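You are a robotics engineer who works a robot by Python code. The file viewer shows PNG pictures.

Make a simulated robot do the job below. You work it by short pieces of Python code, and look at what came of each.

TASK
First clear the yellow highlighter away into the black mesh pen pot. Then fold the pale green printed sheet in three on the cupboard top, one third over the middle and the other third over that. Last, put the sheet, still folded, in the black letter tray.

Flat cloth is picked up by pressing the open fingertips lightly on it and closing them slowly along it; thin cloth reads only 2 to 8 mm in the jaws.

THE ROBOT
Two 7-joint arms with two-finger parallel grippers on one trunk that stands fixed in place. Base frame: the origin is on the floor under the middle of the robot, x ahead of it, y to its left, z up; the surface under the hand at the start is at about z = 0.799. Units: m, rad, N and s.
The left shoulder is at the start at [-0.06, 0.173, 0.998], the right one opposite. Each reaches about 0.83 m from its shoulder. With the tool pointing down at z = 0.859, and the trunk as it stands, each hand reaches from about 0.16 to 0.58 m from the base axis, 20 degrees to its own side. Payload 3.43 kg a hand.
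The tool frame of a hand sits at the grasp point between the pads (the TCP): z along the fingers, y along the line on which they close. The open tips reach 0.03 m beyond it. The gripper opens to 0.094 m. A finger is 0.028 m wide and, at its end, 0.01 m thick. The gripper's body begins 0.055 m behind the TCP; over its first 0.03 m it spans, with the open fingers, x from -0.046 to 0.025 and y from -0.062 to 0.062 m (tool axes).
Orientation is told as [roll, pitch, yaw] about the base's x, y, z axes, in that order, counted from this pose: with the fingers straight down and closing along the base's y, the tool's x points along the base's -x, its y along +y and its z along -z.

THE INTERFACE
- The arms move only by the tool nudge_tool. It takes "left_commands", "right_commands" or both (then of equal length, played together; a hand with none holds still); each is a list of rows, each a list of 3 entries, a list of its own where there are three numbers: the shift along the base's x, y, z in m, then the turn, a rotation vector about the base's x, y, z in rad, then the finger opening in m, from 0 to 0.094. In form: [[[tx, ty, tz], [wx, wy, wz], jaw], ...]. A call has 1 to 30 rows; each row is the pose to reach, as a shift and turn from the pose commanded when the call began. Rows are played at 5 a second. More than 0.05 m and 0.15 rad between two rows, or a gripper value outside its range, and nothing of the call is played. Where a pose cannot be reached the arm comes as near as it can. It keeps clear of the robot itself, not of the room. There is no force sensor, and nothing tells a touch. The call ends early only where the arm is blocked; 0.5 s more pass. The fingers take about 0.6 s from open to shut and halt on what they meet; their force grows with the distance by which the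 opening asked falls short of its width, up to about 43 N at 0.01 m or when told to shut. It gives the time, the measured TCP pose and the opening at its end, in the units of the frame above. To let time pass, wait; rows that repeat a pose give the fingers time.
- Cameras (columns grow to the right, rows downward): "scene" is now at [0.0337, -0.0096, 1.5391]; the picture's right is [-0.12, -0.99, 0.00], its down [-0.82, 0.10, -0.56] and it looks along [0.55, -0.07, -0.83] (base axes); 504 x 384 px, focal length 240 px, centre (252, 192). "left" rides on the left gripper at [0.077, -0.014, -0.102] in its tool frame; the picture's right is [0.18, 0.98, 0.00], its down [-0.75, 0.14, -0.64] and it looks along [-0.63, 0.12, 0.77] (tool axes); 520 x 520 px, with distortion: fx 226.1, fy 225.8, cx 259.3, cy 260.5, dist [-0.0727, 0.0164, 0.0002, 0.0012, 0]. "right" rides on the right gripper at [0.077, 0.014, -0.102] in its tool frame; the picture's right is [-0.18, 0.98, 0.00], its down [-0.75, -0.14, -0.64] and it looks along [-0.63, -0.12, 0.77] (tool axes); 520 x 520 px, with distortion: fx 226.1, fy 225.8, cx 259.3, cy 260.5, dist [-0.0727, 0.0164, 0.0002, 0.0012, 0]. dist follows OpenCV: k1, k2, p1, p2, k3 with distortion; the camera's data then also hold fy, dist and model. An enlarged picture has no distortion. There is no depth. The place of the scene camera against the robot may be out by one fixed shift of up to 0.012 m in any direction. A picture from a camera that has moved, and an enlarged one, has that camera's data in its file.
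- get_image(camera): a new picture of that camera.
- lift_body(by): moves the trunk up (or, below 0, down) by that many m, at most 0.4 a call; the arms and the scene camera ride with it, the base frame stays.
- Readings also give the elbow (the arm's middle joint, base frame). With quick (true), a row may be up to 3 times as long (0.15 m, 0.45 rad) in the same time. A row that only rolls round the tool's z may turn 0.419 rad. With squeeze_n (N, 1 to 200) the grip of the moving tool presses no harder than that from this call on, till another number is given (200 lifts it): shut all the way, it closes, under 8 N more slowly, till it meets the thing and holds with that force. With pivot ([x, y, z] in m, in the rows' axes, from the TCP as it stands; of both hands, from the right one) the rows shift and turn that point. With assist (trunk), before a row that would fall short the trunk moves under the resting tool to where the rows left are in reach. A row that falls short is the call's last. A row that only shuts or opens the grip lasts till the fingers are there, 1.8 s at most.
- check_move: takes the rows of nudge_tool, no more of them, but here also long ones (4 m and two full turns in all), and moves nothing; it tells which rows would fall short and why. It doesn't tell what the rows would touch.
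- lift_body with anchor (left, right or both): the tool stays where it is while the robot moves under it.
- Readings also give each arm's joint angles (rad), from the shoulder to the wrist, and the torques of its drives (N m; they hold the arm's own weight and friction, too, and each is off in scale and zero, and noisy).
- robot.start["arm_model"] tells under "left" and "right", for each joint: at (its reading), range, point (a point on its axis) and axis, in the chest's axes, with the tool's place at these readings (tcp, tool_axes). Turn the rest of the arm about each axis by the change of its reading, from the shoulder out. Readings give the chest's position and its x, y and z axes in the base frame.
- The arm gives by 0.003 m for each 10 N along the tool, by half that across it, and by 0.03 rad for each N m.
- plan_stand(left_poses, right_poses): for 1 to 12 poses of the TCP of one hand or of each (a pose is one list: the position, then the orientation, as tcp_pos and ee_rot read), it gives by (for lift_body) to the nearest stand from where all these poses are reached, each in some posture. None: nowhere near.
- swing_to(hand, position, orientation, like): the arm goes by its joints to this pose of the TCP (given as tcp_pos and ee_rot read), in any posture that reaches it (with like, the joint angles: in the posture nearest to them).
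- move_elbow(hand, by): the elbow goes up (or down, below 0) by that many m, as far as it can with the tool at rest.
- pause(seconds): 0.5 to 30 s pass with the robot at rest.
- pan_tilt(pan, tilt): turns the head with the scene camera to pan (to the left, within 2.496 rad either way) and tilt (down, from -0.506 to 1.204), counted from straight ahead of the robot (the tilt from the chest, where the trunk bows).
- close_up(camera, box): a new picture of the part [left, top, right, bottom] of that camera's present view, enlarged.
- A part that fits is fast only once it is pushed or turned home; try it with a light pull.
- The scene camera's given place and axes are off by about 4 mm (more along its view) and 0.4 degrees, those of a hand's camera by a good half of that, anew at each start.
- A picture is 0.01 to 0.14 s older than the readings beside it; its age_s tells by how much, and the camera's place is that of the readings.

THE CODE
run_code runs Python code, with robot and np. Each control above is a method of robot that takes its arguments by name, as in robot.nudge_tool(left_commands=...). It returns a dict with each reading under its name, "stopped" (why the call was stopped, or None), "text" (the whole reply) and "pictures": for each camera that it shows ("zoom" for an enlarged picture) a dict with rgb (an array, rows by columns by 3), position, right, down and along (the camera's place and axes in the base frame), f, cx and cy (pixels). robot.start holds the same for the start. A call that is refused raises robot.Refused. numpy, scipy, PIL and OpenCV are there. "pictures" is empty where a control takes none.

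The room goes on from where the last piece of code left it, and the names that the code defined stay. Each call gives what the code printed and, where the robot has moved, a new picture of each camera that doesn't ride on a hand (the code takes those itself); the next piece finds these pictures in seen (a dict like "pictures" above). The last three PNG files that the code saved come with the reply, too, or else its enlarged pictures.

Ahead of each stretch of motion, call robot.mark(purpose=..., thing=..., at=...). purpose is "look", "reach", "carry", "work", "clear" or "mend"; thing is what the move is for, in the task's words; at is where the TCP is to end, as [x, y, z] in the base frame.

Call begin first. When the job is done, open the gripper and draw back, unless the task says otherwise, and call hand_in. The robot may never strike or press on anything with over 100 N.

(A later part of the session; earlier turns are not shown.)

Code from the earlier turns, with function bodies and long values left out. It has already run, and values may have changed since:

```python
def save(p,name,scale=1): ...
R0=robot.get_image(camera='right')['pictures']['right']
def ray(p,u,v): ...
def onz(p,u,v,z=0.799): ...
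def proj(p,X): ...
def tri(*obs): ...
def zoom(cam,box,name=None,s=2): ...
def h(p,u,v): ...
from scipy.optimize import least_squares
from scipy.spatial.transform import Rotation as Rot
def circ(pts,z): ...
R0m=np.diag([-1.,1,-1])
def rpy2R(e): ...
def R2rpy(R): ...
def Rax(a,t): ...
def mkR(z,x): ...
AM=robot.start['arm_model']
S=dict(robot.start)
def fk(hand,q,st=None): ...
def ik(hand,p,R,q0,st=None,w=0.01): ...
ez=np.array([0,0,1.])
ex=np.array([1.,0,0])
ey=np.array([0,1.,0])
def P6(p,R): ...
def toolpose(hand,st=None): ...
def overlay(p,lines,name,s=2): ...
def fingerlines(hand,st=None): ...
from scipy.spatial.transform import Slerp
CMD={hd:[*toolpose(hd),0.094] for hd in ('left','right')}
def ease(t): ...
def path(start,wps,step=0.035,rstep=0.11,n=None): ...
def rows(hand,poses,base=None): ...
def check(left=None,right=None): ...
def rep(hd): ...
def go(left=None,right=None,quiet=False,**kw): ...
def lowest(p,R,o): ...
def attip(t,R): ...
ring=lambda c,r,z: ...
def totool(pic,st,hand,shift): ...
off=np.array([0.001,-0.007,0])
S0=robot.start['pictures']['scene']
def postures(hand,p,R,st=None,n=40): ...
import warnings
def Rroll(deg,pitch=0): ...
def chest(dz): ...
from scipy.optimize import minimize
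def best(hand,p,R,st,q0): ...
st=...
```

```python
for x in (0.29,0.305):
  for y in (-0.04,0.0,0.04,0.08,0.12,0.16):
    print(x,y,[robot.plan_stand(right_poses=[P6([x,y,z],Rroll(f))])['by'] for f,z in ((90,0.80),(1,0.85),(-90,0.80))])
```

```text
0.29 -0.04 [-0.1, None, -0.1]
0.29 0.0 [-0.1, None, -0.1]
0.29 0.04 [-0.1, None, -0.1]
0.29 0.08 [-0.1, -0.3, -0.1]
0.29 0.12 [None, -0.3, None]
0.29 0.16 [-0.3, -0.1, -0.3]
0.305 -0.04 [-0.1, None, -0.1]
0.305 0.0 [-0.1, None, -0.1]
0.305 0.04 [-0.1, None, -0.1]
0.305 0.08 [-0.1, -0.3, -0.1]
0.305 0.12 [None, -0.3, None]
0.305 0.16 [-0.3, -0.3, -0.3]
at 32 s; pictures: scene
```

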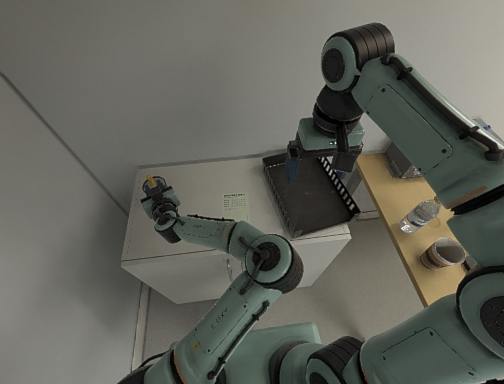

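```python
robot.mark(purpose='reach',thing='pale green printed sheet',at=[0.4435,0.012,0.83])
def upd(r):
    S.update({k:v for k,v in r.items() if k!='pictures'})
r=robot.lift_body(by=-0.19,anchor='left');print(r['text']);upd(r)
for hd in CMD: CMD[hd]=[*toolpose(hd),CMD[hd][2]]
print(fk('left',S['left_joint angles'])[2][1])
```

```text
time: 35.5
left_tcp_pos: [0.5021, 0.2343, 0.971]
left_ee_rot: [-0.014, -1.224, 0.45]
left_opening: 0.0278
left_joint angles: [-1.333, 0.88, -1.738, 1.799, -0.667, -0.077, 1.3]
left_joint torques: [-3.89, -6.24, -4.56, -5.89, 0.24, -0.3, -0.07]
left_elbow: [0.0665, 0.0277, 1.1213]
right_tcp_pos: [0.3158, -0.1786, 1.0499]
right_ee_rot: [0.001, 0.004, -0.002]
right_opening: 0.0939
right_joint angles: [-0.295, 0.101, 0.18, 1.203, -0.429, 1.792, 0.335]
right_joint torques: [-3.55, -8.72, 2.57, -4.8, 0.06, 0.01, 0.07]
right_elbow: [0.0427, -0.2587, 1.1559]
trunk travel left (down, up): [-0.145, 0.19]
chest position: [-0.1078, -0.0002, 0.8751]
chest axes: [[0.9797, 0.0, -0.2007], [0.0, 1.0, -0.0001], [0.2007, 0.0001, 0.9797]]
head pan, tilt: [-0.122, 0.979]
[-0.0784  0.1732  0.8691]
at 35 s; pictures: scene
```

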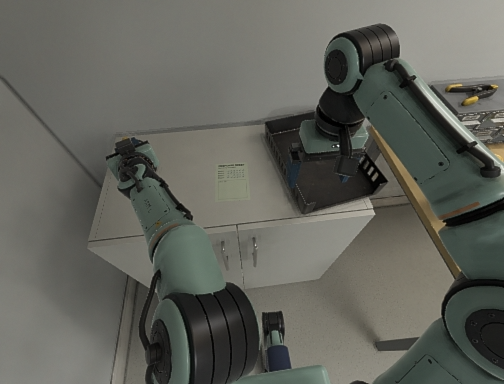

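```python
def chest2(dz,dx=0):
    st={'chest position':list(np.array(S['chest position'])+[dx,0,dz]),'chest axes':S['chest axes']};return st
for dz in (0.06,0.0,-0.06,-0.12):
    st=chest2(dz);print('dz',dz)
    for x,y,z in ((0.29,-0.01,0.80),(0.29,0.06,0.80),(0.29,0.13,0.80),(0.29,0.2,0.80),(0.315,0.035,0.85),(0.315,0.085,0.85),(0.315,0.15,0.85)):
        m,q,e=best('right',np.array([x,y,z]),Rroll(0),st,[0.5,1.8,1.4,2.3,-0.6,-1.7,1.1])
        print('  ',x,y,z,round(m,2),q,e)
for yc in (0.06,0.09,0.12,0.15,0.18):
    ps=[P6([0.29,yc+0.07,0.80],Rroll(90)),P6([0.29,yc-0.07,0.80],Rroll(-90)),P6([0.315,yc+0.025,0.845],Rroll(1)),P6([0.315,yc-0.025,0.845],Rroll(1))]
    print(yc,robot.plan_stand(right_poses=ps)['by'],[robot.plan_stand(right_poses=[p])['by'] for p in ps])
```

```text
dz 0.06
   0.29 -0.01 0.8 0.07 [ 0.7196  1.9236  1.0795  2.4965 -0.7927 -1.7871  1.1616] [ 0.1246 -0.2917  0.7054]
   0.29 0.06 0.8 0.1 [ 0.4438  1.9635  1.1161  2.3218 -0.7794 -1.9111  1.1845] [ 0.1606 -0.2171  0.7142]
   0.29 0.13 0.8 0.05 [ 0.2037  2.0086  1.1776  2.1099 -0.7471 -1.9562  1.2244] [ 0.1729 -0.1468  0.7257]
   0.29 0.2 0.8 0.04 [-0.0344  2.0199  1.2345  1.8611 -0.6718 -1.9675  1.3111] [ 0.1745 -0.0814  0.7481]
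   0.315 0.035 0.85 0.14 [ 0.4708  1.9169  1.3021  2.3988 -0.6516 -1.8645  1.0695] [ 0.1692 -0.2324  0.7281]
   0.315 0.085 0.85 0.11 [ 0.3044  1.9529  1.321   2.2594 -0.6714 -1.9006  1.0837] [ 0.1802 -0.1822  0.7335]
   0.315 0.15 0.85 0.08 [ 0.0956  1.9746  1.3513  2.0514 -0.6604 -1.9222  1.1393] [ 0.1862 -0.1217  0.7489]
dz 0.0
   0.29 -0.01 0.8 -0.01 [ 0.5905  1.8792  1.2777  2.5792 -0.6509 -1.9103  1.0265] [ 0.1576 -0.2693  0.6682]
   0.29 0.06 0.8 0.07 [ 0.3597  1.994   1.3179  2.3939 -0.7332 -1.9416  0.9778] [ 0.1684 -0.1913  0.6593]
   0.29 0.13 0.8 0.04 [ 0.1321  2.0225  1.3577  2.1749 -0.7352 -1.9702  1.0312] [ 0.1766 -0.1263  0.6743]
   0.29 0.2 0.8 0.04 [-0.0886  2.0226  1.3989  1.9226 -0.6899 -1.9703  1.1264] [ 0.1756 -0.0669  0.698 ]
   0.315 0.035 0.85 0.1 [ 0.3542  1.9568  1.5334  2.436  -0.5907 -1.9044  0.8554] [ 0.1797 -0.1976  0.6741]
   0.315 0.085 0.85 0.08 [ 0.1998  1.9769  1.5298  2.2935 -0.6362 -1.9246  0.8843] [ 0.1864 -0.152   0.6831]
   0.315 0.15 0.85 0.08 [ 0.0084  1.9831  1.5364  2.0828 -0.6512 -1.9307  0.9554] [ 0.1885 -0.098   0.701 ]
dz -0.06
   0.29 -0.01 0.8 -0.05 [ 0.442   1.8247  1.5096  2.6138 -0.496  -2.0323  0.9008] [ 0.1897 -0.2403  0.6391]
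   0.29 0.06 0.8 0.03 [ 0.2246  2.0262  1.5528  2.4234 -0.693  -1.9739  0.7622] [ 0.1767 -0.1529  0.6099]
   0.29 0.13 0.8 0.03 [ 0.0216  2.0338  1.5587  2.201  -0.7228 -1.9815  0.8392] [ 0.1795 -0.0967  0.6281]
   0.29 0.2 0.8 0.04 [-0.1757  2.0204  1.5751  1.947  -0.7008 -1.968   0.9503] [ 0.1752 -0.0452  0.6529]
   0.315 0.035 0.85 0.07 [ 0.1829  1.9921  1.7897  2.4277 -0.5582 -1.9397  0.6279] [ 0.1893 -0.1497  0.6276]
   0.315 0.085 0.85 0.07 [ 0.0527  1.9943  1.7567  2.286  -0.6183 -1.9419  0.6811] [ 0.1911 -0.1123  0.6393]
   0.315 0.15 0.85 0.08 [-0.1116  1.9841  1.733   2.0758 -0.6495 -1.9317  0.7753] [ 0.1888 -0.0673  0.659 ]
dz -0.12
   0.29 -0.01 0.8 -0.03 [ 0.2329  1.9829  1.8527  2.5953 -0.5196 -2.0306  0.5269] [ 0.1895 -0.1663  0.5665]
   0.29 0.06 0.8 0.01 [ 0.0412  2.0471  1.8097  2.4076 -0.6779 -1.9947  0.5399] [ 0.1823 -0.1044  0.569 ]
   0.29 0.13 0.8 0.02 [-0.1232  2.0347  1.7734  2.187  -0.7215 -1.9823  0.6505] [ 0.1797 -0.0604  0.5886]
   0.29 0.2 0.8 0.05 [-0.2904  2.0084  1.7595  1.934  -0.714  -1.9561  0.7832] [ 0.1721 -0.0182  0.6138]
   0.315 0.035 0.85 0.05 [-0.0353  2.0062  2.0544  2.3746 -0.5716 -1.9538  0.3931] [ 0.1936 -0.0928  0.592 ]
   0.315 0.085 0.85 0.07 [-0.1292  1.9941  1.9895  2.2371 -0.6292 -1.9418  0.4793] [ 0.1912 -0.0663  0.6043]
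   0.315 0.15 0.85 0.09 [-0.2583  1.971   1.9337  2.0307 -0.6633 -1.9186  0.6026] [ 0.1852 -0.032   0.624 ]
0.06 0.1 [0.0, 0.1, 0.0, 0.0]
0.09 0.0 [0.0, 0.0, 0.0, 0.0]
0.12 0.0 [0.0, 0.0, 0.0, 0.0]
0.15 0.0 [0.0, 0.0, 0.0, 0.0]
0.18 0.0 [0.0, 0.0, 0.0, 0.0]
at 35 s; pictures: scene
```

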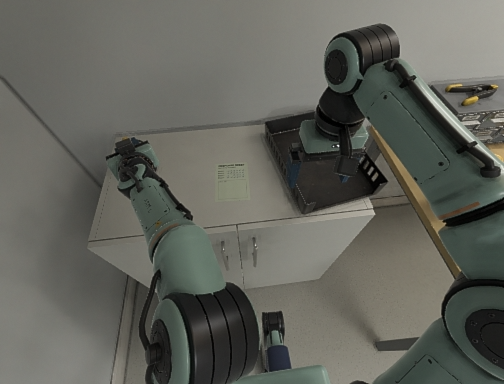

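```python
def scan(hand,p,R,st,qs):
    rg=np.array(AM[hand]['range']);q=np.array(qs,float);out=[]
    def eq(x):
        P,Rr,_,_=fk(hand,x,st); return np.r_[(P-p)*5,Rot.from_matrix(Rr@R.T).as_rotvec()]
    q=least_squares(eq,q).x;prev=None
    for k in range(70):
        J=np.array([(eq(q+1e-5*np.eye(7)[i])-eq(q))/1e-5 for i in range(7)]).T
        nv=np.linalg.svd(J)[2][-1]
        if prev is not None and nv@prev<0: nv=-nv
        prev=nv;q=q+0.25*nv
        for _ in range(3):
            J=np.array([(eq(q+1e-5*np.eye(7)[i])-eq(q))/1e-5 for i in range(7)]).T
            q=q-np.linalg.pinv(J)@eq(q)
        w=(q+np.pi)%(2*np.pi)-np.pi
        out.append((np.min(np.minimum(w-rg[:,0],rg[:,1]-w)[[0,1,2,3,5]]),w,fk(hand,q,st)[2][3]))
    return out
for y in (0.05,0.12,0.19):
    print(y)
    for qs in ([0.3,1.99,1.3,2.39,-0.73,-1.94,0.98],[-2.8,-1.0,-1.8,2.3,-0.73,-1.94,0.98]):
        for m,q,e in scan('right',np.array([0.30,y,0.82]),Rroll(0),S,qs):
            if m>0.0: print('  ',round(m,2),q,e)
```

```text
0.05
   0.0 [-0.4143  0.8337  0.4624  2.4163  0.5985 -2.0033  2.5332] [ 0.1932 -0.1279  1.0404]
   0.07 [-0.552   0.7926  0.3163  2.4163  0.6708 -1.9351  2.6336] [ 0.1751 -0.1094  1.0609]
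   0.14 [-0.697   0.7676  0.1634  2.4163  0.7323 -1.863   2.7236] [ 0.1555 -0.0905  1.0778]
   0.15 [-0.846   0.7588  0.0065  2.4164  0.7849 -1.7874  2.806 ] [ 0.1345 -0.0712  1.0913]
   0.15 [-0.9964  0.7663 -0.1518  2.4164  0.8307 -1.7074  2.8836] [ 0.1119 -0.0514  1.1016]
   0.15 [-1.1453  0.7909 -0.309   2.4164  0.8709 -1.6215  2.9593] [ 0.0873 -0.0308  1.1086]
   0.15 [-1.2901  0.8336 -0.4625  2.4164  0.9062 -1.5279  3.0353] [ 0.0604 -0.0093  1.1118]
   0.15 [-1.4274  0.8958 -0.6095  2.4165  0.9362 -1.425   3.1138] [0.031  0.0133 1.1105]
   0.15 [-1.5539  0.9781 -0.7468  2.4165  0.9599 -1.3118 -3.0866] [-0.0008  0.0365  1.1037]
   0.15 [-1.6667  1.0795 -0.8717  2.4165  0.9751 -1.1892 -2.9976] [-0.0343  0.0595  1.0903]
   0.15 [-1.7638  1.1972 -0.9824  2.4165  0.9784 -1.0595 -2.9006] [-0.0679  0.081   1.0697]
   0.15 [-1.845   1.3263 -1.0787  2.4165  0.966  -0.9272 -2.7931] [-0.0997  0.0997  1.0424]
   0.15 [-1.9109  1.4604 -1.1612  2.4165  0.9328 -0.7982 -2.6717] [-0.1278  0.1144  1.0098]
   0.15 [-1.9626  1.592  -1.2307  2.4165  0.8742 -0.68   -2.5337] [-0.1507  0.1244  0.9747]
   0.15 [-2.0018  1.7132 -1.2881  2.4165  0.7879 -0.5797 -2.3787] [-0.1677  0.13    0.9401]
   0.15 [-2.0305  1.8194 -1.3346  2.4165  0.6769 -0.5014 -2.2099] [-0.1793  0.1321  0.9087]
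   0.15 [-2.0514  1.91   -1.3727  2.4165  0.5473 -0.4444 -2.0323] [-0.1867  0.1319  0.8813]
   0.07 [-2.0668  1.9881 -1.4046  2.4165  0.4057 -0.4055 -1.8502] [-0.1913  0.1302  0.8576]
   0.0 [-2.0786  2.0575 -1.4328  2.4164  0.2572 -0.3812 -1.6661] [-0.194   0.1277  0.8365]
   0.06 [ 0.3555  1.952   1.39    2.4163 -0.662  -1.9441  0.9527] [ 0.1776 -0.1969  0.6713]
   0.01 [-0.4237  0.8303  0.4524  2.4163  0.604  -1.9986  2.5406] [ 0.192  -0.1266  1.042 ]
   0.08 [-0.562   0.7903  0.3058  2.4163  0.6755 -1.9301  2.6402] [ 0.1738 -0.1081  1.0622]
   0.1 [ 1.6542 -0.9313  2.4669  2.4165  0.9478 -1.3738 -3.1316] [0.0165 0.024  1.1081]
   0.15 [ 1.5337 -1.0227  2.335   2.4165  0.9678 -1.256  -3.0462] [-0.0162  0.0473  1.0983]
   0.15 [ 1.4281 -1.1322  2.2166  2.4165  0.9779 -1.1297 -2.9538] [-0.0499  0.0697  1.0816]
   0.15 [ 1.3384 -1.2559  2.1126  2.4165  0.9746 -0.9982 -2.8523] [-0.083   0.0901  1.0578]
   0.08 [ 1.2644 -1.3882  2.0227  2.4164  0.9532 -0.8666 -2.7388] [-0.1133  0.1071  1.0278]
0.12
   0.05 [-0.59    0.938   0.4365  2.2025  0.6933 -1.9614  2.4838] [ 0.1831 -0.0726  1.0322]
   0.13 [-0.7209  0.8984  0.2911  2.2026  0.7766 -1.8817  2.5776] [ 0.162  -0.0567  1.0527]
   0.21 [-0.8589  0.8749  0.139   2.2026  0.849  -1.7968  2.6608] [ 0.1389 -0.0402  1.0695]
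   0.3 [-1.0009  0.8683 -0.0167  2.2026  0.9124 -1.7072  2.736 ] [ 0.114  -0.0233  1.0826]
   0.36 [-1.1438  0.8787 -0.1737  2.2026  0.9691 -1.6123  2.8054] [ 0.0873 -0.006   1.0919]
   0.36 [-1.2848  0.907  -0.3293  2.2026  1.0205 -1.5108  2.8713] [0.0587 0.0118 1.0972]
   0.36 [-1.421   0.9538 -0.481   2.2027  1.0676 -1.4012  2.9355] [0.0279 0.0301 1.098 ]
   0.36 [-1.5492  1.0201 -0.6262  2.2027  1.1108 -1.2821  2.9993] [-0.0048  0.0487  1.0935]
   0.36 [-1.6666  1.1056 -0.7624  2.2027  1.1496 -1.1532  3.0641] [-0.0389  0.0671  1.0829]
   0.36 [-1.7709  1.209  -0.8877  2.2027  1.1828 -1.0151  3.1309] [-0.0734  0.0845  1.0654]
   0.36 [-1.8608  1.3279 -1.0012  2.2028  1.2083 -0.8694 -3.0814] [-0.1066  0.1     1.0409]
   0.32 [-1.9363  1.4582 -1.1034  2.2028  1.2223 -0.7192 -3.0033] [-0.1368  0.1127  1.0098]
   0.25 [-1.9976  1.5948 -1.1948  2.2028  1.2177 -0.569  -2.9119] [-0.1623  0.1217  0.9737]
   0.21 [-2.0444  1.7282 -1.2741  2.2028  1.1819 -0.4283 -2.7976] [-0.1813  0.1266  0.936 ]
   0.18 [-2.0759  1.8415 -1.3368  2.2028  1.1015 -0.3141 -2.6539] [-0.193   0.128   0.9026]
   0.14 [-2.0945  1.924  -1.381   2.2028  0.9784 -0.2361 -2.4859] [-0.199   0.1274  0.8779]
   0.08 [-2.1052  1.9804 -1.4108  2.2027  0.829  -0.1879 -2.3063] [-0.2018  0.1262  0.8609]
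   0.04 [-2.1118  2.0201 -1.4317  2.2027  0.6679 -0.1586 -2.1241] [-0.2033  0.1251  0.849 ]
   0.01 [-2.1163  2.0503 -1.4478  2.2027  0.5016 -0.1406 -1.9419] [-0.204   0.124   0.8399]
   0.05 [ 0.1394  2.0136  1.4283  2.2025 -0.7085 -1.948   0.9721] [ 0.1796 -0.1298  0.6775]
   0.11 [ 1.54   -1.0548  2.4548  2.2028  1.1279 -1.2272  3.0273] [-0.0195  0.0568  1.0897]
   0.24 [ 1.4281 -1.1484  2.3232  2.2027  1.1645 -1.0941  3.0928] [-0.054   0.0748  1.0762]
   0.21 [ 1.33   -1.259   2.2029  2.2027  1.1947 -0.9524 -3.122 ] [-0.0881  0.0916  1.0556]
   0.08 [ 1.2464 -1.3833  2.0944  2.2027  1.2158 -0.8044 -3.0486] [-0.1203  0.106   1.0281]
0.19
   0.01 [-0.087   1.9348  1.4037  1.9557 -0.6027 -1.9992  1.138 ] [ 0.1921 -0.0753  0.7196]
   0.04 [-0.6369  1.0939  0.5297  1.9557  0.6558 -1.9666  2.3209] [ 0.1839 -0.0336  0.9988]
   0.12 [-0.7515  1.0441  0.3903  1.9557  0.7622 -1.8885  2.418 ] [ 0.1636 -0.0209  1.0217]
   0.2 [-0.875   1.0094  0.2428  1.9558  0.8572 -1.8022  2.5034] [ 0.1407 -0.0073  1.041 ]
   0.3 [-1.0047  0.991   0.0896  1.9558  0.9425 -1.7094  2.5783] [0.1155 0.0067 1.0564]
   0.4 [-1.1374  0.9897 -0.0665  1.9558  1.0201 -1.6106  2.6445] [0.0884 0.0212 1.0677]
   0.5 [-1.2701  1.006  -0.2232  1.9558  1.0921 -1.5056  2.7039] [0.0593 0.036  1.0747]
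   0.61 [-1.3999  1.0404 -0.378   1.9559  1.1606 -1.3934  2.7577] [0.0286 0.051  1.0772]
   0.61 [-1.5239  1.0933 -0.5286  1.9559  1.227  -1.2732  2.8067] [-0.0037  0.066   1.0745]
   0.61 [-1.6391  1.1647 -0.6728  1.9559  1.293  -1.1444  2.8509] [-0.0369  0.0808  1.066 ]
   0.51 [-1.7432  1.2539 -0.8088  1.956   1.3598 -1.0073  2.8897] [-0.0702  0.0946  1.0512]
   0.42 [-1.8344  1.3587 -0.9355  1.956   1.4292 -0.863   2.9217] [-0.1023  0.1071  1.0299]
   0.34 [-1.9117  1.4764 -1.0528  1.956   1.5043 -0.7136  2.9437] [-0.1315  0.1173  1.0023]
   0.28 [-1.9749  1.6025 -1.1607  1.9561  1.5907 -0.5627  2.9497] [-0.1563  0.1247  0.9697]
   0.23 [-2.0229  1.7291 -1.2578  1.9561  1.6981 -0.4181  2.9271] [-0.1751  0.129   0.9347]
   0.2 [-2.0545  1.8394 -1.3371  1.9561  1.836  -0.2978  2.859 ] [-0.1868  0.1302  0.9029]
   0.14 [-2.072   1.9189 -1.3927  1.9562  2.0013 -0.2159  2.7424] [-0.1925  0.1298  0.8796]
   0.09 [-2.081   1.9711 -1.429   1.9562  2.1807 -0.1666  2.5944] [-0.1951  0.129   0.8642]
   0.05 [-2.086   2.0062 -1.4535  1.9562  2.3631 -0.1375  2.433 ] [-0.1963  0.1282  0.8538]
   0.03 [-2.0891  2.032  -1.4715  1.9562  2.5453 -0.1199  2.2662] [-0.1969  0.1274  0.8462]
   0.01 [-2.0913  2.0526 -1.486   1.9562  2.727  -0.1091  2.0968] [-0.1973  0.1268  0.8401]
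   0.03 [-0.0729  2.0308  1.4708  1.9557 -0.6999 -1.9363  1.0486] [ 0.1761 -0.0708  0.6963]
   0.06 [-0.664   1.0804  0.4964  1.9557  0.6829 -1.9484  2.3458] [ 0.1792 -0.0306  1.0047]
   0.14 [-0.781   1.0341  0.3549  1.9557  0.7865 -1.868   2.44  ] [ 0.1582 -0.0176  1.0268]
   0.23 [-0.9063  1.0033  0.2057  1.9558  0.8789 -1.78    2.5226] [ 0.1347 -0.0039  1.0451]
   0.06 [ 1.528  -1.1467  2.501   1.956   1.2776 -1.1745  2.8413] [-0.0293  0.0775  1.0685]
   0.2 [ 1.4212 -1.232   2.363   1.956   1.3441 -1.0392  2.8814] [-0.0627  0.0916  1.0552]
   0.13 [ 1.327  -1.3335  2.2341  1.956   1.4127 -0.8964  2.9151] [-0.0951  0.1044  1.0353]
   0.02 [ 1.2465 -1.4485  2.1147  1.9559  1.4862 -0.7479  2.9398] [-0.1252  0.1152  1.0091]
at 35 s; pictures: none, as the robot has not moved
```

```python
def ik_el(hand,p,R,q0,el,st=None):
    rg=np.array(AM[hand]['range'])
    def f(q):
        P,Rr,pts,_=fk(hand,q,st); return np.r_[(P-p)*10,2*Rot.from_matrix(Rr@R.T).as_rotvec(),0.2*(pts[3]-el)]
    r=least_squares(f,q0,bounds=(rg[:,0]+.02,rg[:,1]-.02)); return r.x,np.linalg.norm(r.fun[:6]),fk(hand,r.x,st)[2][3]
def simswing(hand,q1):
    q0=np.array(S[hand+'_joint angles'])
    for t in np.linspace(0,1,7):
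        P,R,pts,_=fk(hand,q0+t*(q1-q0));print(round(t,2),'tip',P+0.03*R[:,2],'z',R[:,2],'cam',P+R@[0.077,0,-0.102],'el',pts[3])
Zs4=zoom('scene',[185,145,305,240],'z.png')
pa=np.array([0.4435,0.012,0.885]);Ra=Rax(ez,np.radians(-3))@R0m
q,e,el=ik_el('left',pa,Ra,[-0.4,0.6,0.1,0.9,-0.3,1.6,0.2],np.array([0.13,0.24,1.09]));print(q,e,el)
simswing('left',q);qL=q
```

```text
[-0.3228  0.7333  0.4175  0.9014 -0.6748  1.5953  0.5569] 0.0008911329098074827 [0.1873 0.1637 1.055 ]
0.0 tip [0.5285 0.2456 0.9607] z [ 0.8528  0.3965 -0.3399] cam [0.3924 0.1819 0.9331] el [0.0668 0.0295 1.121 ]
0.17 tip [0.5492 0.196  0.8668] z [ 0.748   0.4085 -0.5231] cam [0.4093 0.1346 0.8712] el [0.1025 0.043  1.1047]
0.33 tip [0.5456 0.1409 0.7969] z [ 0.6186  0.395  -0.6793] cam [0.4087 0.0833 0.8332] el [0.1317 0.0608 1.0892]
0.5 tip [0.5266 0.0863 0.761 ] z [ 0.4722  0.3498 -0.8092] cam [0.3988 0.0355 0.8276] el [0.1544 0.0822 1.0758]
0.67 tip [0.5006 0.0409 0.762 ] z [ 0.3152  0.2683 -0.9103] cam [0.3867 0.0018 0.8561] el [0.1711 0.1067 1.0654]
0.83 tip [0.4727 0.0138 0.7963] z [ 0.1551  0.1497 -0.9765] cam [ 0.3762 -0.0072  0.9129] el [0.182  0.134  1.0585]
1.0 tip [0.4435 0.012  0.855 ] z [ 0.0003 -0.0001 -1.0001] cam [0.3665 0.0161 0.987 ] el [0.1873 0.1637 1.055 ]
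at 35 s; pictures: z.png
```

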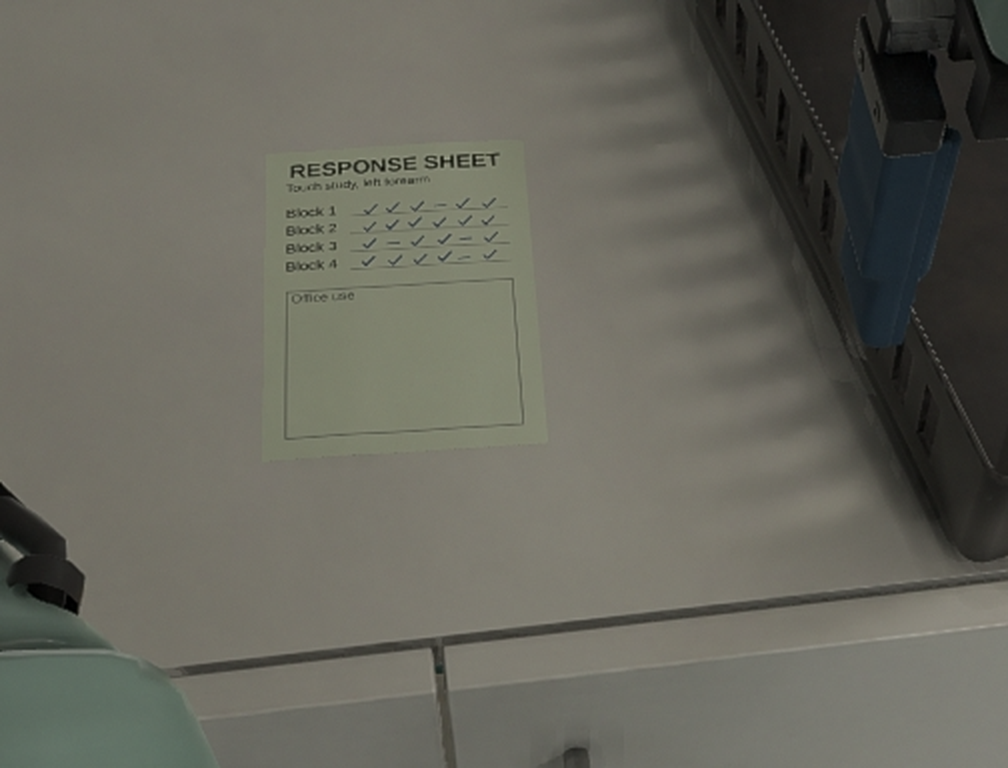

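```python
print('edge',onz(*h(Zs4,200,719))+off,onz(*h(Zs4,1000,623))+off,'gap',onz(*h(Zs4,200,668))+off,onz(*h(Zs4,1000,573))+off)
print('sheet',[onz(*h(Zs4,*q))+off for q in ((549,442),(263,461),(266,154),(524,139))])
pa=np.array([0.4435,0.012,0.865])
SLp=Slerp([0,1],Rot.from_matrix([CMD['left'][1],Ra]))
pth=path(CMD['left'],[(np.array([0.455,0.11,0.93]),SLp(0.55).as_matrix(),0.034),(pa,Ra,0.036)])
print(len(pth),check(left=pth))
robot.mark(purpose='reach',thing='pale green printed sheet',at=[0.4435,0.012,0.829])
go(left=pth);print(S['left_elbow'])
L4=robot.get_image(camera='left')['pictures']['left'];save(L4,'l.png',2)
```

```text
edge [0.3281 0.0718 0.799 ] [ 0.3303 -0.2065  0.799 ] gap [0.3471 0.0714 0.799 ] [ 0.3496 -0.2114  0.799 ]
sheet [array([ 0.4236, -0.0589,  0.799 ]), array([0.4283, 0.0468, 0.799 ]), array([0.5765, 0.04  , 0.799 ]), array([ 0.5716, -0.0662,  0.799 ])]
15 every row is in reach
NOTE None ["left joints allow a turn about the tool's z of: [3.491, -3.142]"]
t 38.9 chest [-0.1077, -0.0003, 0.8752]
left tcp [0.4431 0.0114 0.8655] err mm [-0.4 -0.6  0.5] rot err [ 0.0023  0.0049 -0.0026] open 0.0359 
   q [-0.771, 0.768, -0.6, 0.962, 0.012, 1.424, 0.241] tau [-4.56, -13.8, 0.35, -6.42, 0.18, 0.06, -0.07]
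[0.1589, 0.1027, 1.079]
at 39 s; pictures: scene, l.png
```

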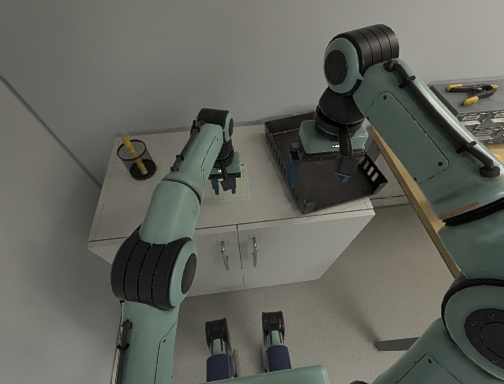

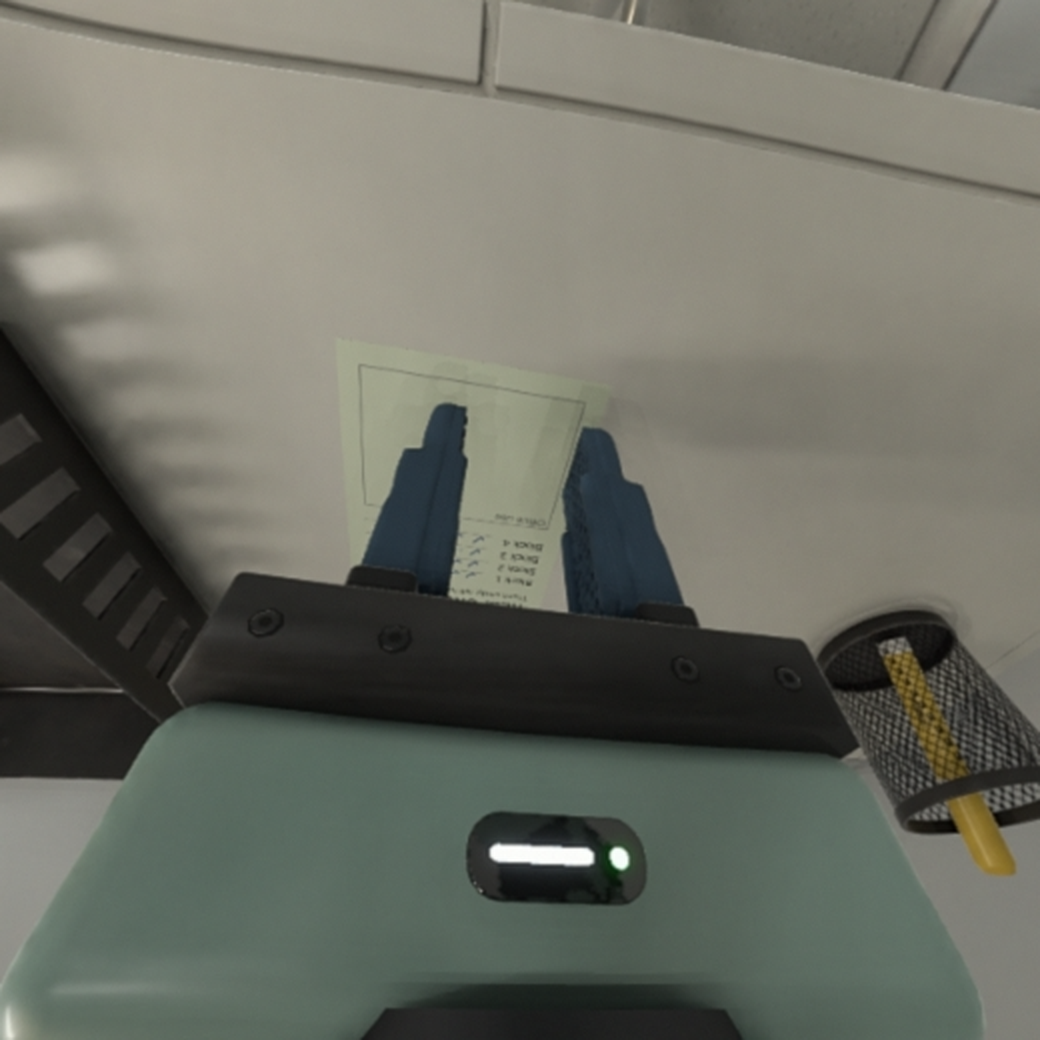

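```python
L4a=zoom('left',[150,140,330,320],'l.png')
L4b=zoom('left',[200,0,320,120],'r.png')
for z in (0.799,0.801):
    print(z,'NR',onz(*h(L4,336,338),z),'NL',onz(*h(L4,611,386),z),'edge',onz(*h(L4,503,2),z),onz(*h(L4,1038,109),z),'slab',onz(*h(L4,0,19),z),onz(*h(L4,490,99),z),onz(*h(L4,1038,207),z))
```

```text
0.799 NR [ 0.4249 -0.0591  0.799 ] NL [0.4304 0.0454 0.799 ] edge [ 0.3318 -0.008   0.799 ] [0.331 0.146 0.799] slab [ 0.3518 -0.1377  0.799 ] [ 0.3514 -0.0094  0.799 ] [0.3508 0.1668 0.799 ]
0.801 NR [ 0.4242 -0.0584  0.801 ] NL [0.4296 0.0449 0.801 ] edge [ 0.3322 -0.0079  0.801 ] [0.3314 0.1443 0.801 ] slab [ 0.352  -0.1361  0.801 ] [ 0.3515 -0.0093  0.801 ] [0.351  0.1648 0.801 ]
at 39 s; pictures: l.png, r.png
```

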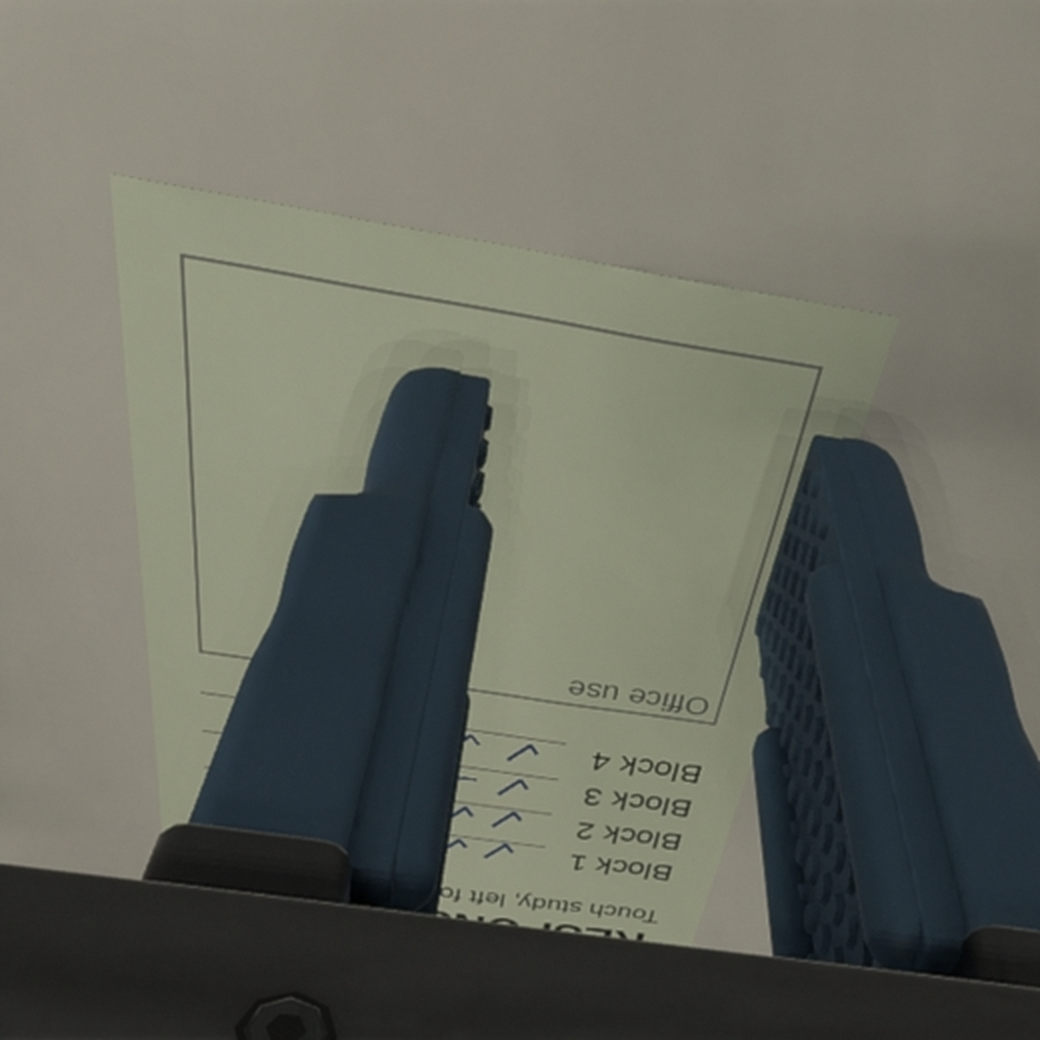

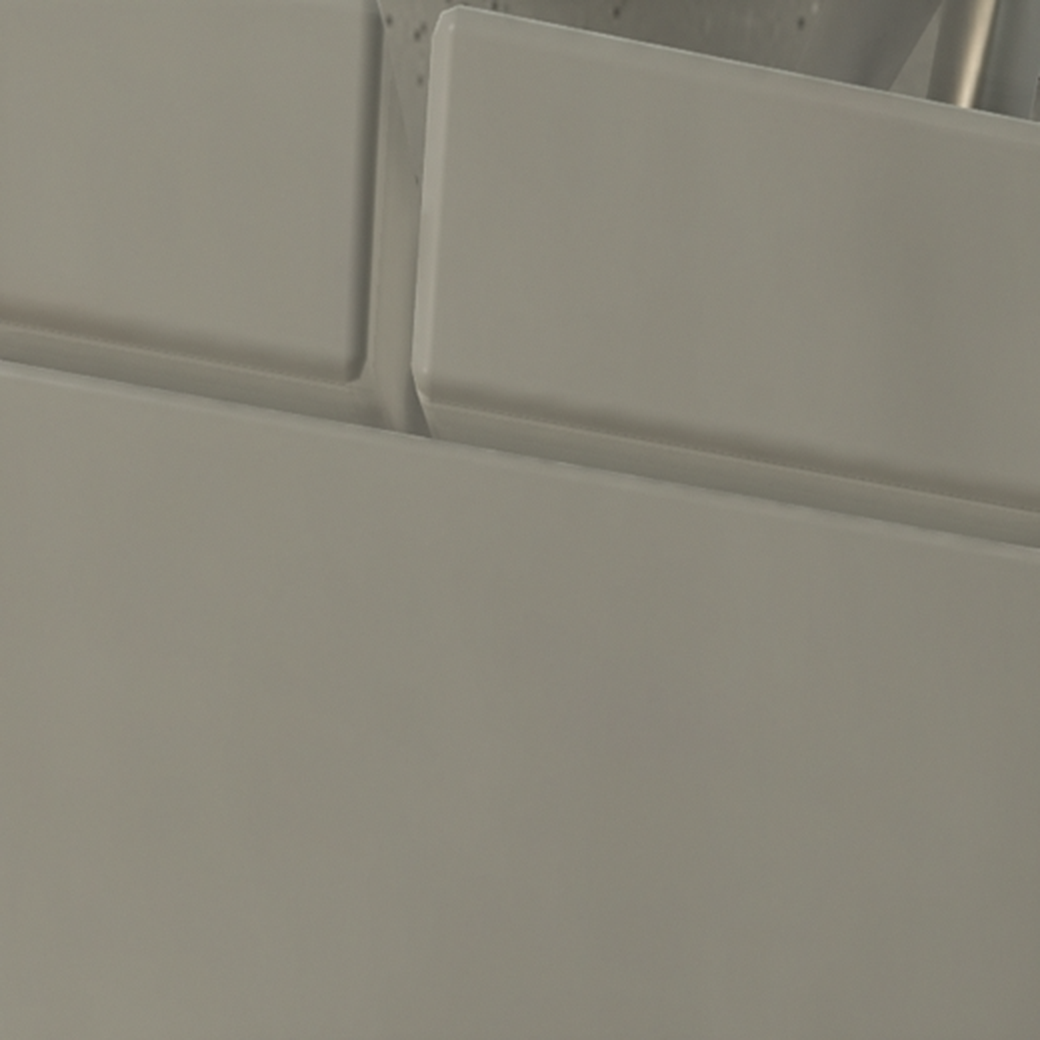

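```python
def force(hand,tau0,tau1=None):
    tau1=tau1 or S[hand+'_joint torques']
    P,R,pts,axs=fk(hand,S[hand+'_joint angles']);tip=P+0.03*R[:,2]
    J=np.array([np.cross(a,tip-p) for a,p in zip(axs,pts)])
    return -np.linalg.lstsq(J,np.array(tau1)-np.array(tau0),rcond=None)[0]
t0=list(S['left_joint torques'])
ph=np.array([0.448,0.0102,0.8287])
go(left=path(CMD['left'],[(ph+[0,0,0.006],Ra,0.036),(ph,Ra,0.036)],step=0.01,n=7))
print(force('left',t0))
L5=zoom('left',[150,110,350,310],'l.png')
```

```text
NOTE None ["left joints allow a turn about the tool's z of: [3.491, -3.142]"]
t 40.6 chest [-0.1079, -0.0003, 0.8752]
left tcp [0.4483 0.0103 0.8313] err mm [0.3 0.1 2.6] rot err [ 0.0022  0.0029 -0.0026] open 0.0359 
   q [-0.749, 0.799, -0.59, 1.012, 0.019, 1.339, 0.237] tau [-4.42, -12.44, 0.3, -4.91, 0.15, -0.16, -0.04]
[0.9028 0.1327 2.9469]
at 41 s; pictures: scene, l.png
```

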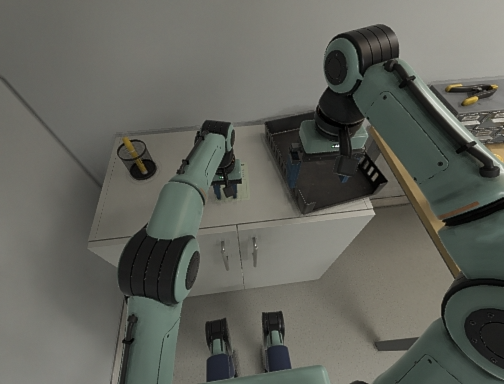

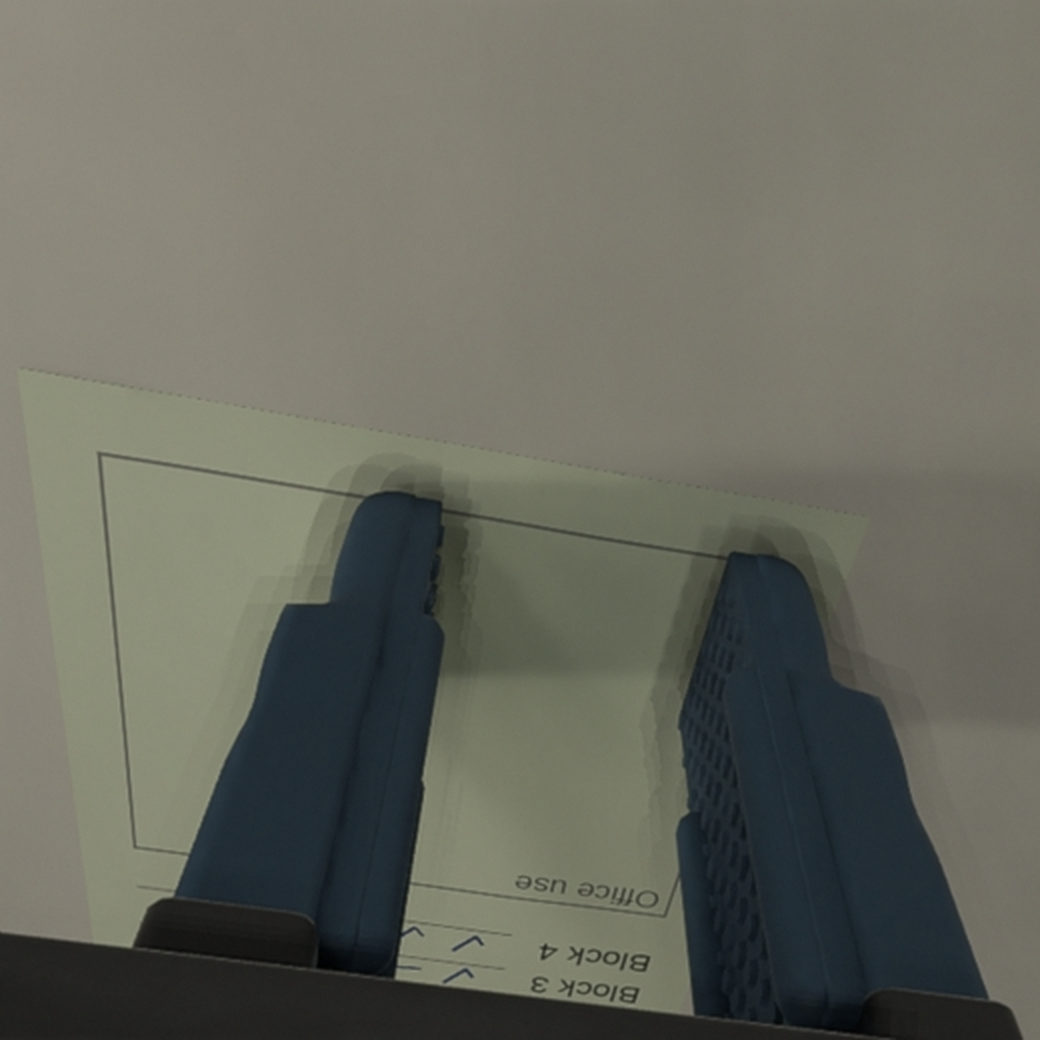

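```python
Rh=Rax(ez,np.radians(-90))@R0m
ph=np.array([0.448,0.0102,0.8283]);pe=np.array([0.385,0.184,0.8283])
SLp=Slerp([0,1],Rot.from_matrix([Ra,Rh]))
robot.mark(purpose='work',thing='pale green printed sheet',at=[float(v) for v in pe])
mid=(np.array([0.437,0.06,0.8283]),SLp(0.3).as_matrix(),0.036)
go(left=path(CMD['left'],[mid],step=0.012,rstep=0.08))
print(force('left',t0),S['left_elbow'])
L5=zoom('left',[150,110,350,310],'l.png')
```

```text
NOTE None ["left joints allow a turn about the tool's z of: [2.967, -3.84]"]
t 42.9 chest [-0.1081, -0.0004, 0.8752]
left tcp [0.4366 0.0582 0.8306] err mm [-0.4 -1.8  2.3] rot err [ 0.0017 -0.001  -0.0061] open 0.0358 
   q [-0.684, 0.66, -0.508, 1.183, -0.089, 1.258, -0.239] tau [-3.22, -11.21, -0.06, -3.87, -0.21, -0.17, -0.01]
[ 0.7541 -0.6703  6.391 ] [0.1515, 0.1374, 1.0919]
at 43 s; pictures: scene, l.png
```

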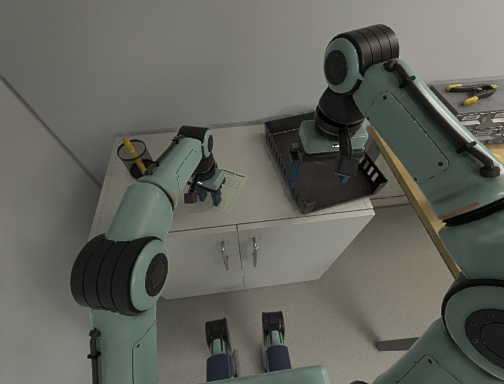

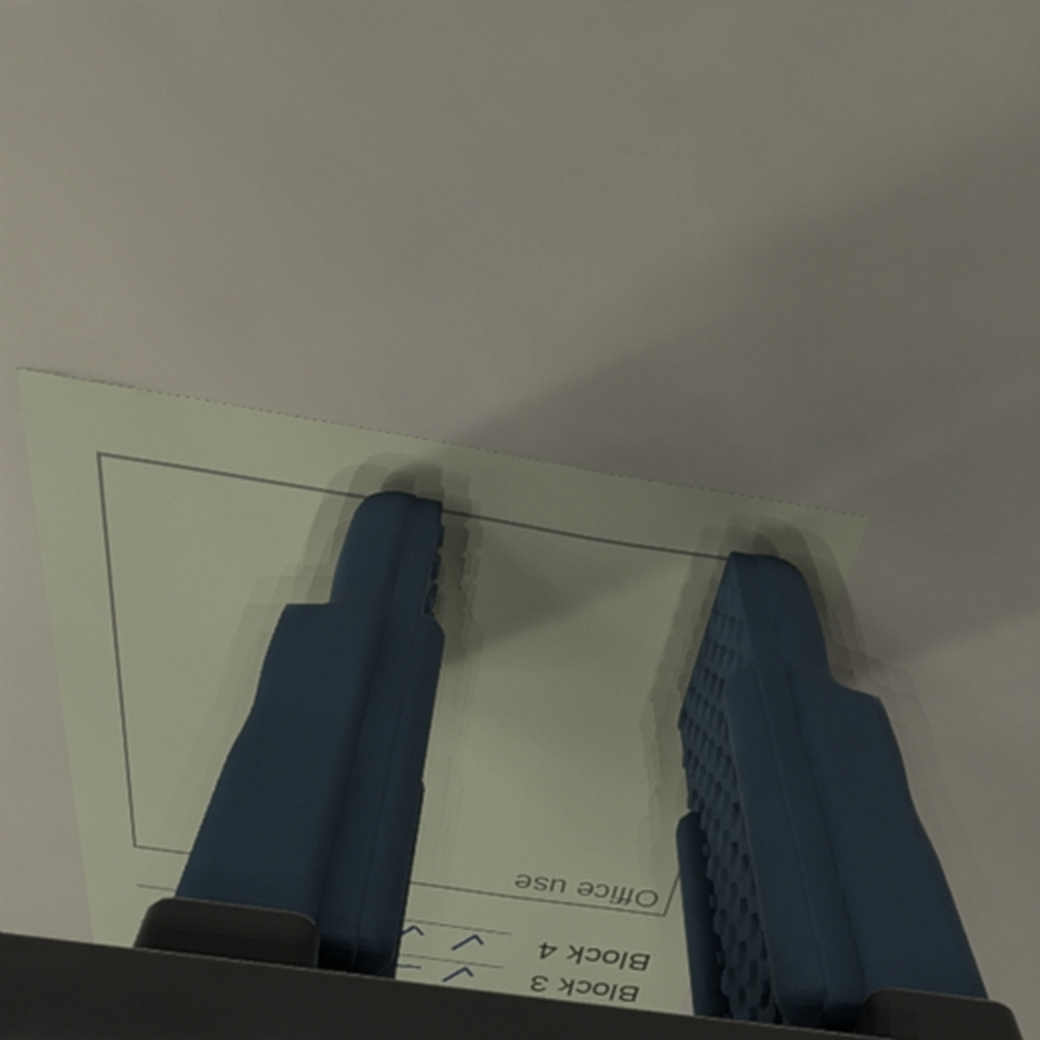

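```python
pth=path(CMD['left'],[(np.array([0.408,0.14,0.8285]),SLp(0.8).as_matrix(),0.036),(pe+[0,0,0.0002],Rh,0.036)],step=0.014,rstep=0.09)
print(len(pth),check(left=pth))
go(left=pth)
print(force('left',t0),S['left_elbow'])
L6=robot.get_image(camera='left')['pictures']['left'];save(L6,'l.png',2)
Zs5=zoom('scene',[130,165,260,265],'z.png')
```

```text
15 every row is in reach
NOTE None ["left joints allow a turn about the tool's z of: [1.745, -5.411]"]
t 46.3 chest [-0.1078, -0.0004, 0.8752]
left tcp [0.3858 0.1829 0.8311] err mm [ 0.8 -1.1  2.6] rot err [ 0.001  -0.002  -0.0012] open 0.0358 
   q [-0.445, 0.33, -0.339, 1.55, -0.288, 1.129, -1.372] tau [-1.69, -10.05, 1.52, -4.25, -0.18, -0.01, -0.08]
[-1.3231  0.3896  9.9379] [0.1032, 0.2291, 1.1321]
at 46 s; pictures: scene, l.png, z.png
```

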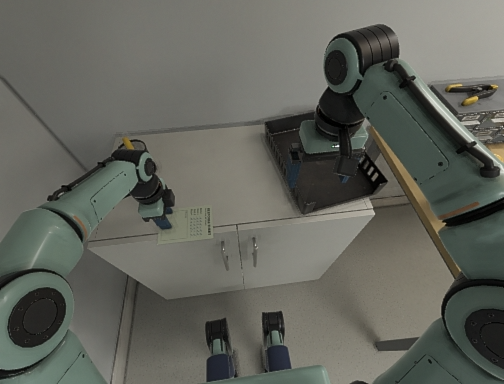

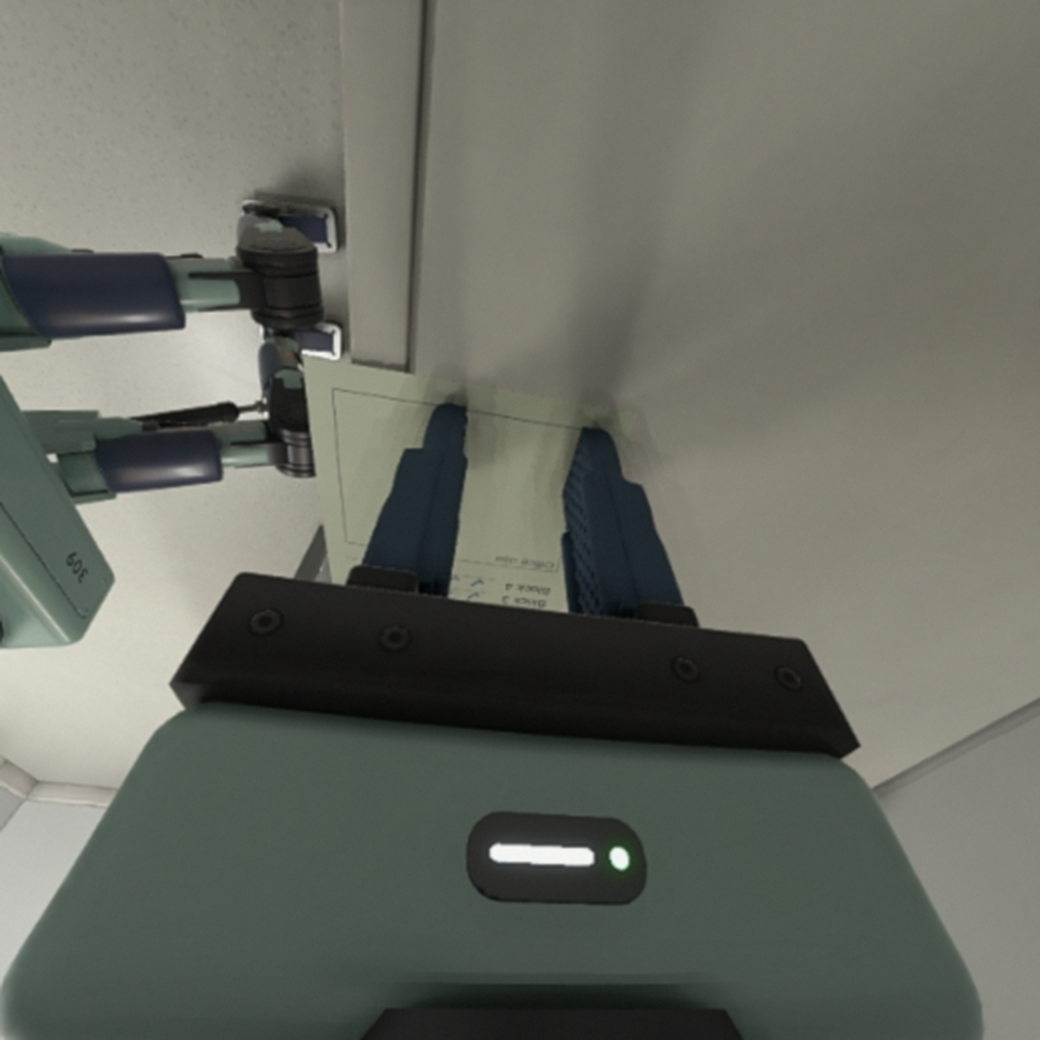

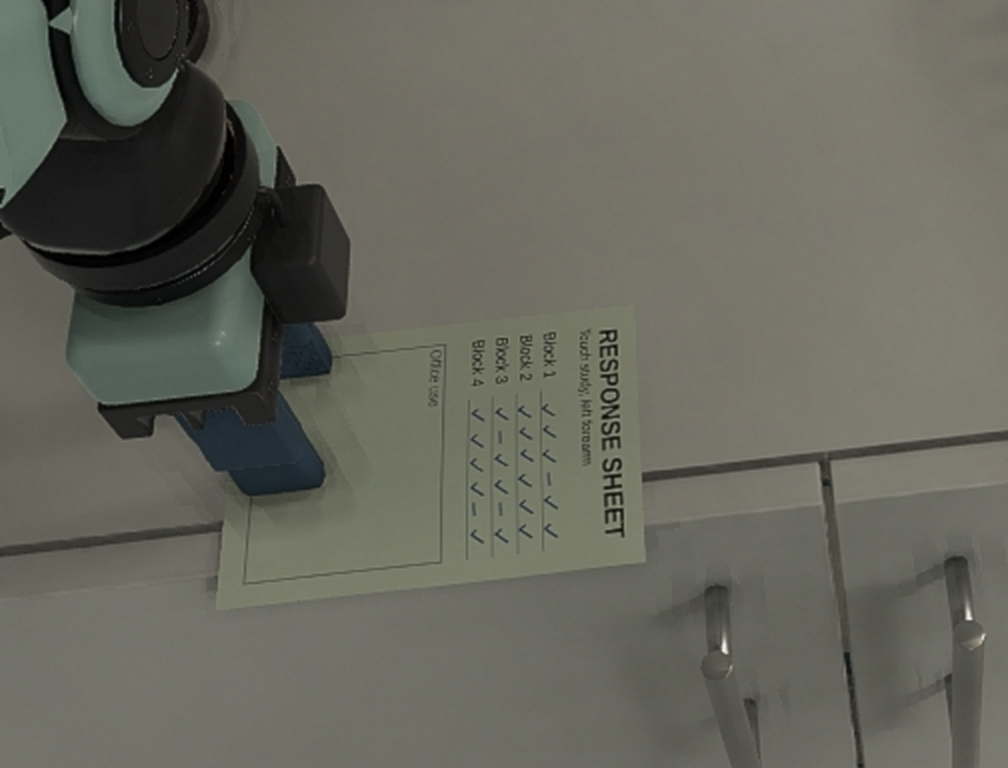

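```python
cs=[onz(*h(Zs5,*q),0.80)+off for q in ((646,562),(216,609),(633,305))];print(cs)
print('edge',onz(*h(Zs5,700,520))+off,onz(*h(Zs5,100,588))+off, 'left cam',onz(*h(L6,303,360),.8),onz(*h(L6,350,360),.799),onz(*h(L6,638,405),.8))
pr=np.array([0.265,0.055,0.86])
for q7 in (1.2,-1.9):
    q,e,el=ik_el('right',pr,Rroll(-90),[-0.9,0.78,0.0,2.4,-2.3,1.7,q7],np.array([0.10,-0.05,1.10]));print(q,e,el)
simswing('right',q);qR=q
```

```text
[array([0.3133, 0.0554, 0.8   ]), array([0.314 , 0.2044, 0.8   ]), array([0.4198, 0.0569, 0.8   ])]
edge [0.3275 0.0358 0.799 ] [0.3274 0.2459 0.799 ] left cam [0.3162 0.2013 0.8   ] [0.33   0.2032 0.799 ] [0.4195 0.205  0.8   ]
[-1.0129  0.6447  0.0027  2.4867 -2.1984  1.7558  1.2047] 0.0002779821540242446 [ 0.0942 -0.0779  1.1264]
[-2.2271  2.0395 -1.3885  2.5456 -2.8423  0.4357 -2.982 ] 0.6604335392191154 [-0.233   0.11    0.8421]
0.0 tip [ 0.3165 -0.1799  1.0183] z [-0.0027  0.0003 -1.0001] cam [ 0.2399 -0.1798  1.1505] el [ 0.0443 -0.2586  1.1571]
0.17 tip [ 0.3793 -0.1376  0.8809] z [ 0.0636 -0.4853 -0.8721] cam [ 0.3215 -0.1266  1.0219] el [ 0.114  -0.1822  1.1301]
0.33 tip [ 0.4121 -0.064   0.7998] z [ 0.4666 -0.7006 -0.54  ] cam [ 0.3685 -0.0094  0.9357] el [ 0.1253 -0.0692  1.0988]
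0.5 tip [0.4084 0.0336 0.751 ] z [ 0.8666 -0.438  -0.2395] cam [0.3313 0.1395 0.8297] el [0.0725 0.0417 1.0589]
0.67 tip [0.3684 0.0981 0.7172] z [ 0.9877 -0.0326 -0.1533] cam [0.2349 0.1711 0.7028] el [-0.0271  0.1166  1.0042]
0.83 tip [0.3308 0.0928 0.7344] z [ 0.9804  0.1264 -0.1517] cam [0.1912 0.0646 0.679 ] el [-0.1408  0.1384  0.9311]
1.0 tip [0.2911 0.0479 0.8418] z [0.9974 0.0578 0.0451] cam [ 0.1648 -0.0331  0.813 ] el [-0.233   0.11    0.8421]
at 46 s; pictures: none, as the robot has not moved
```

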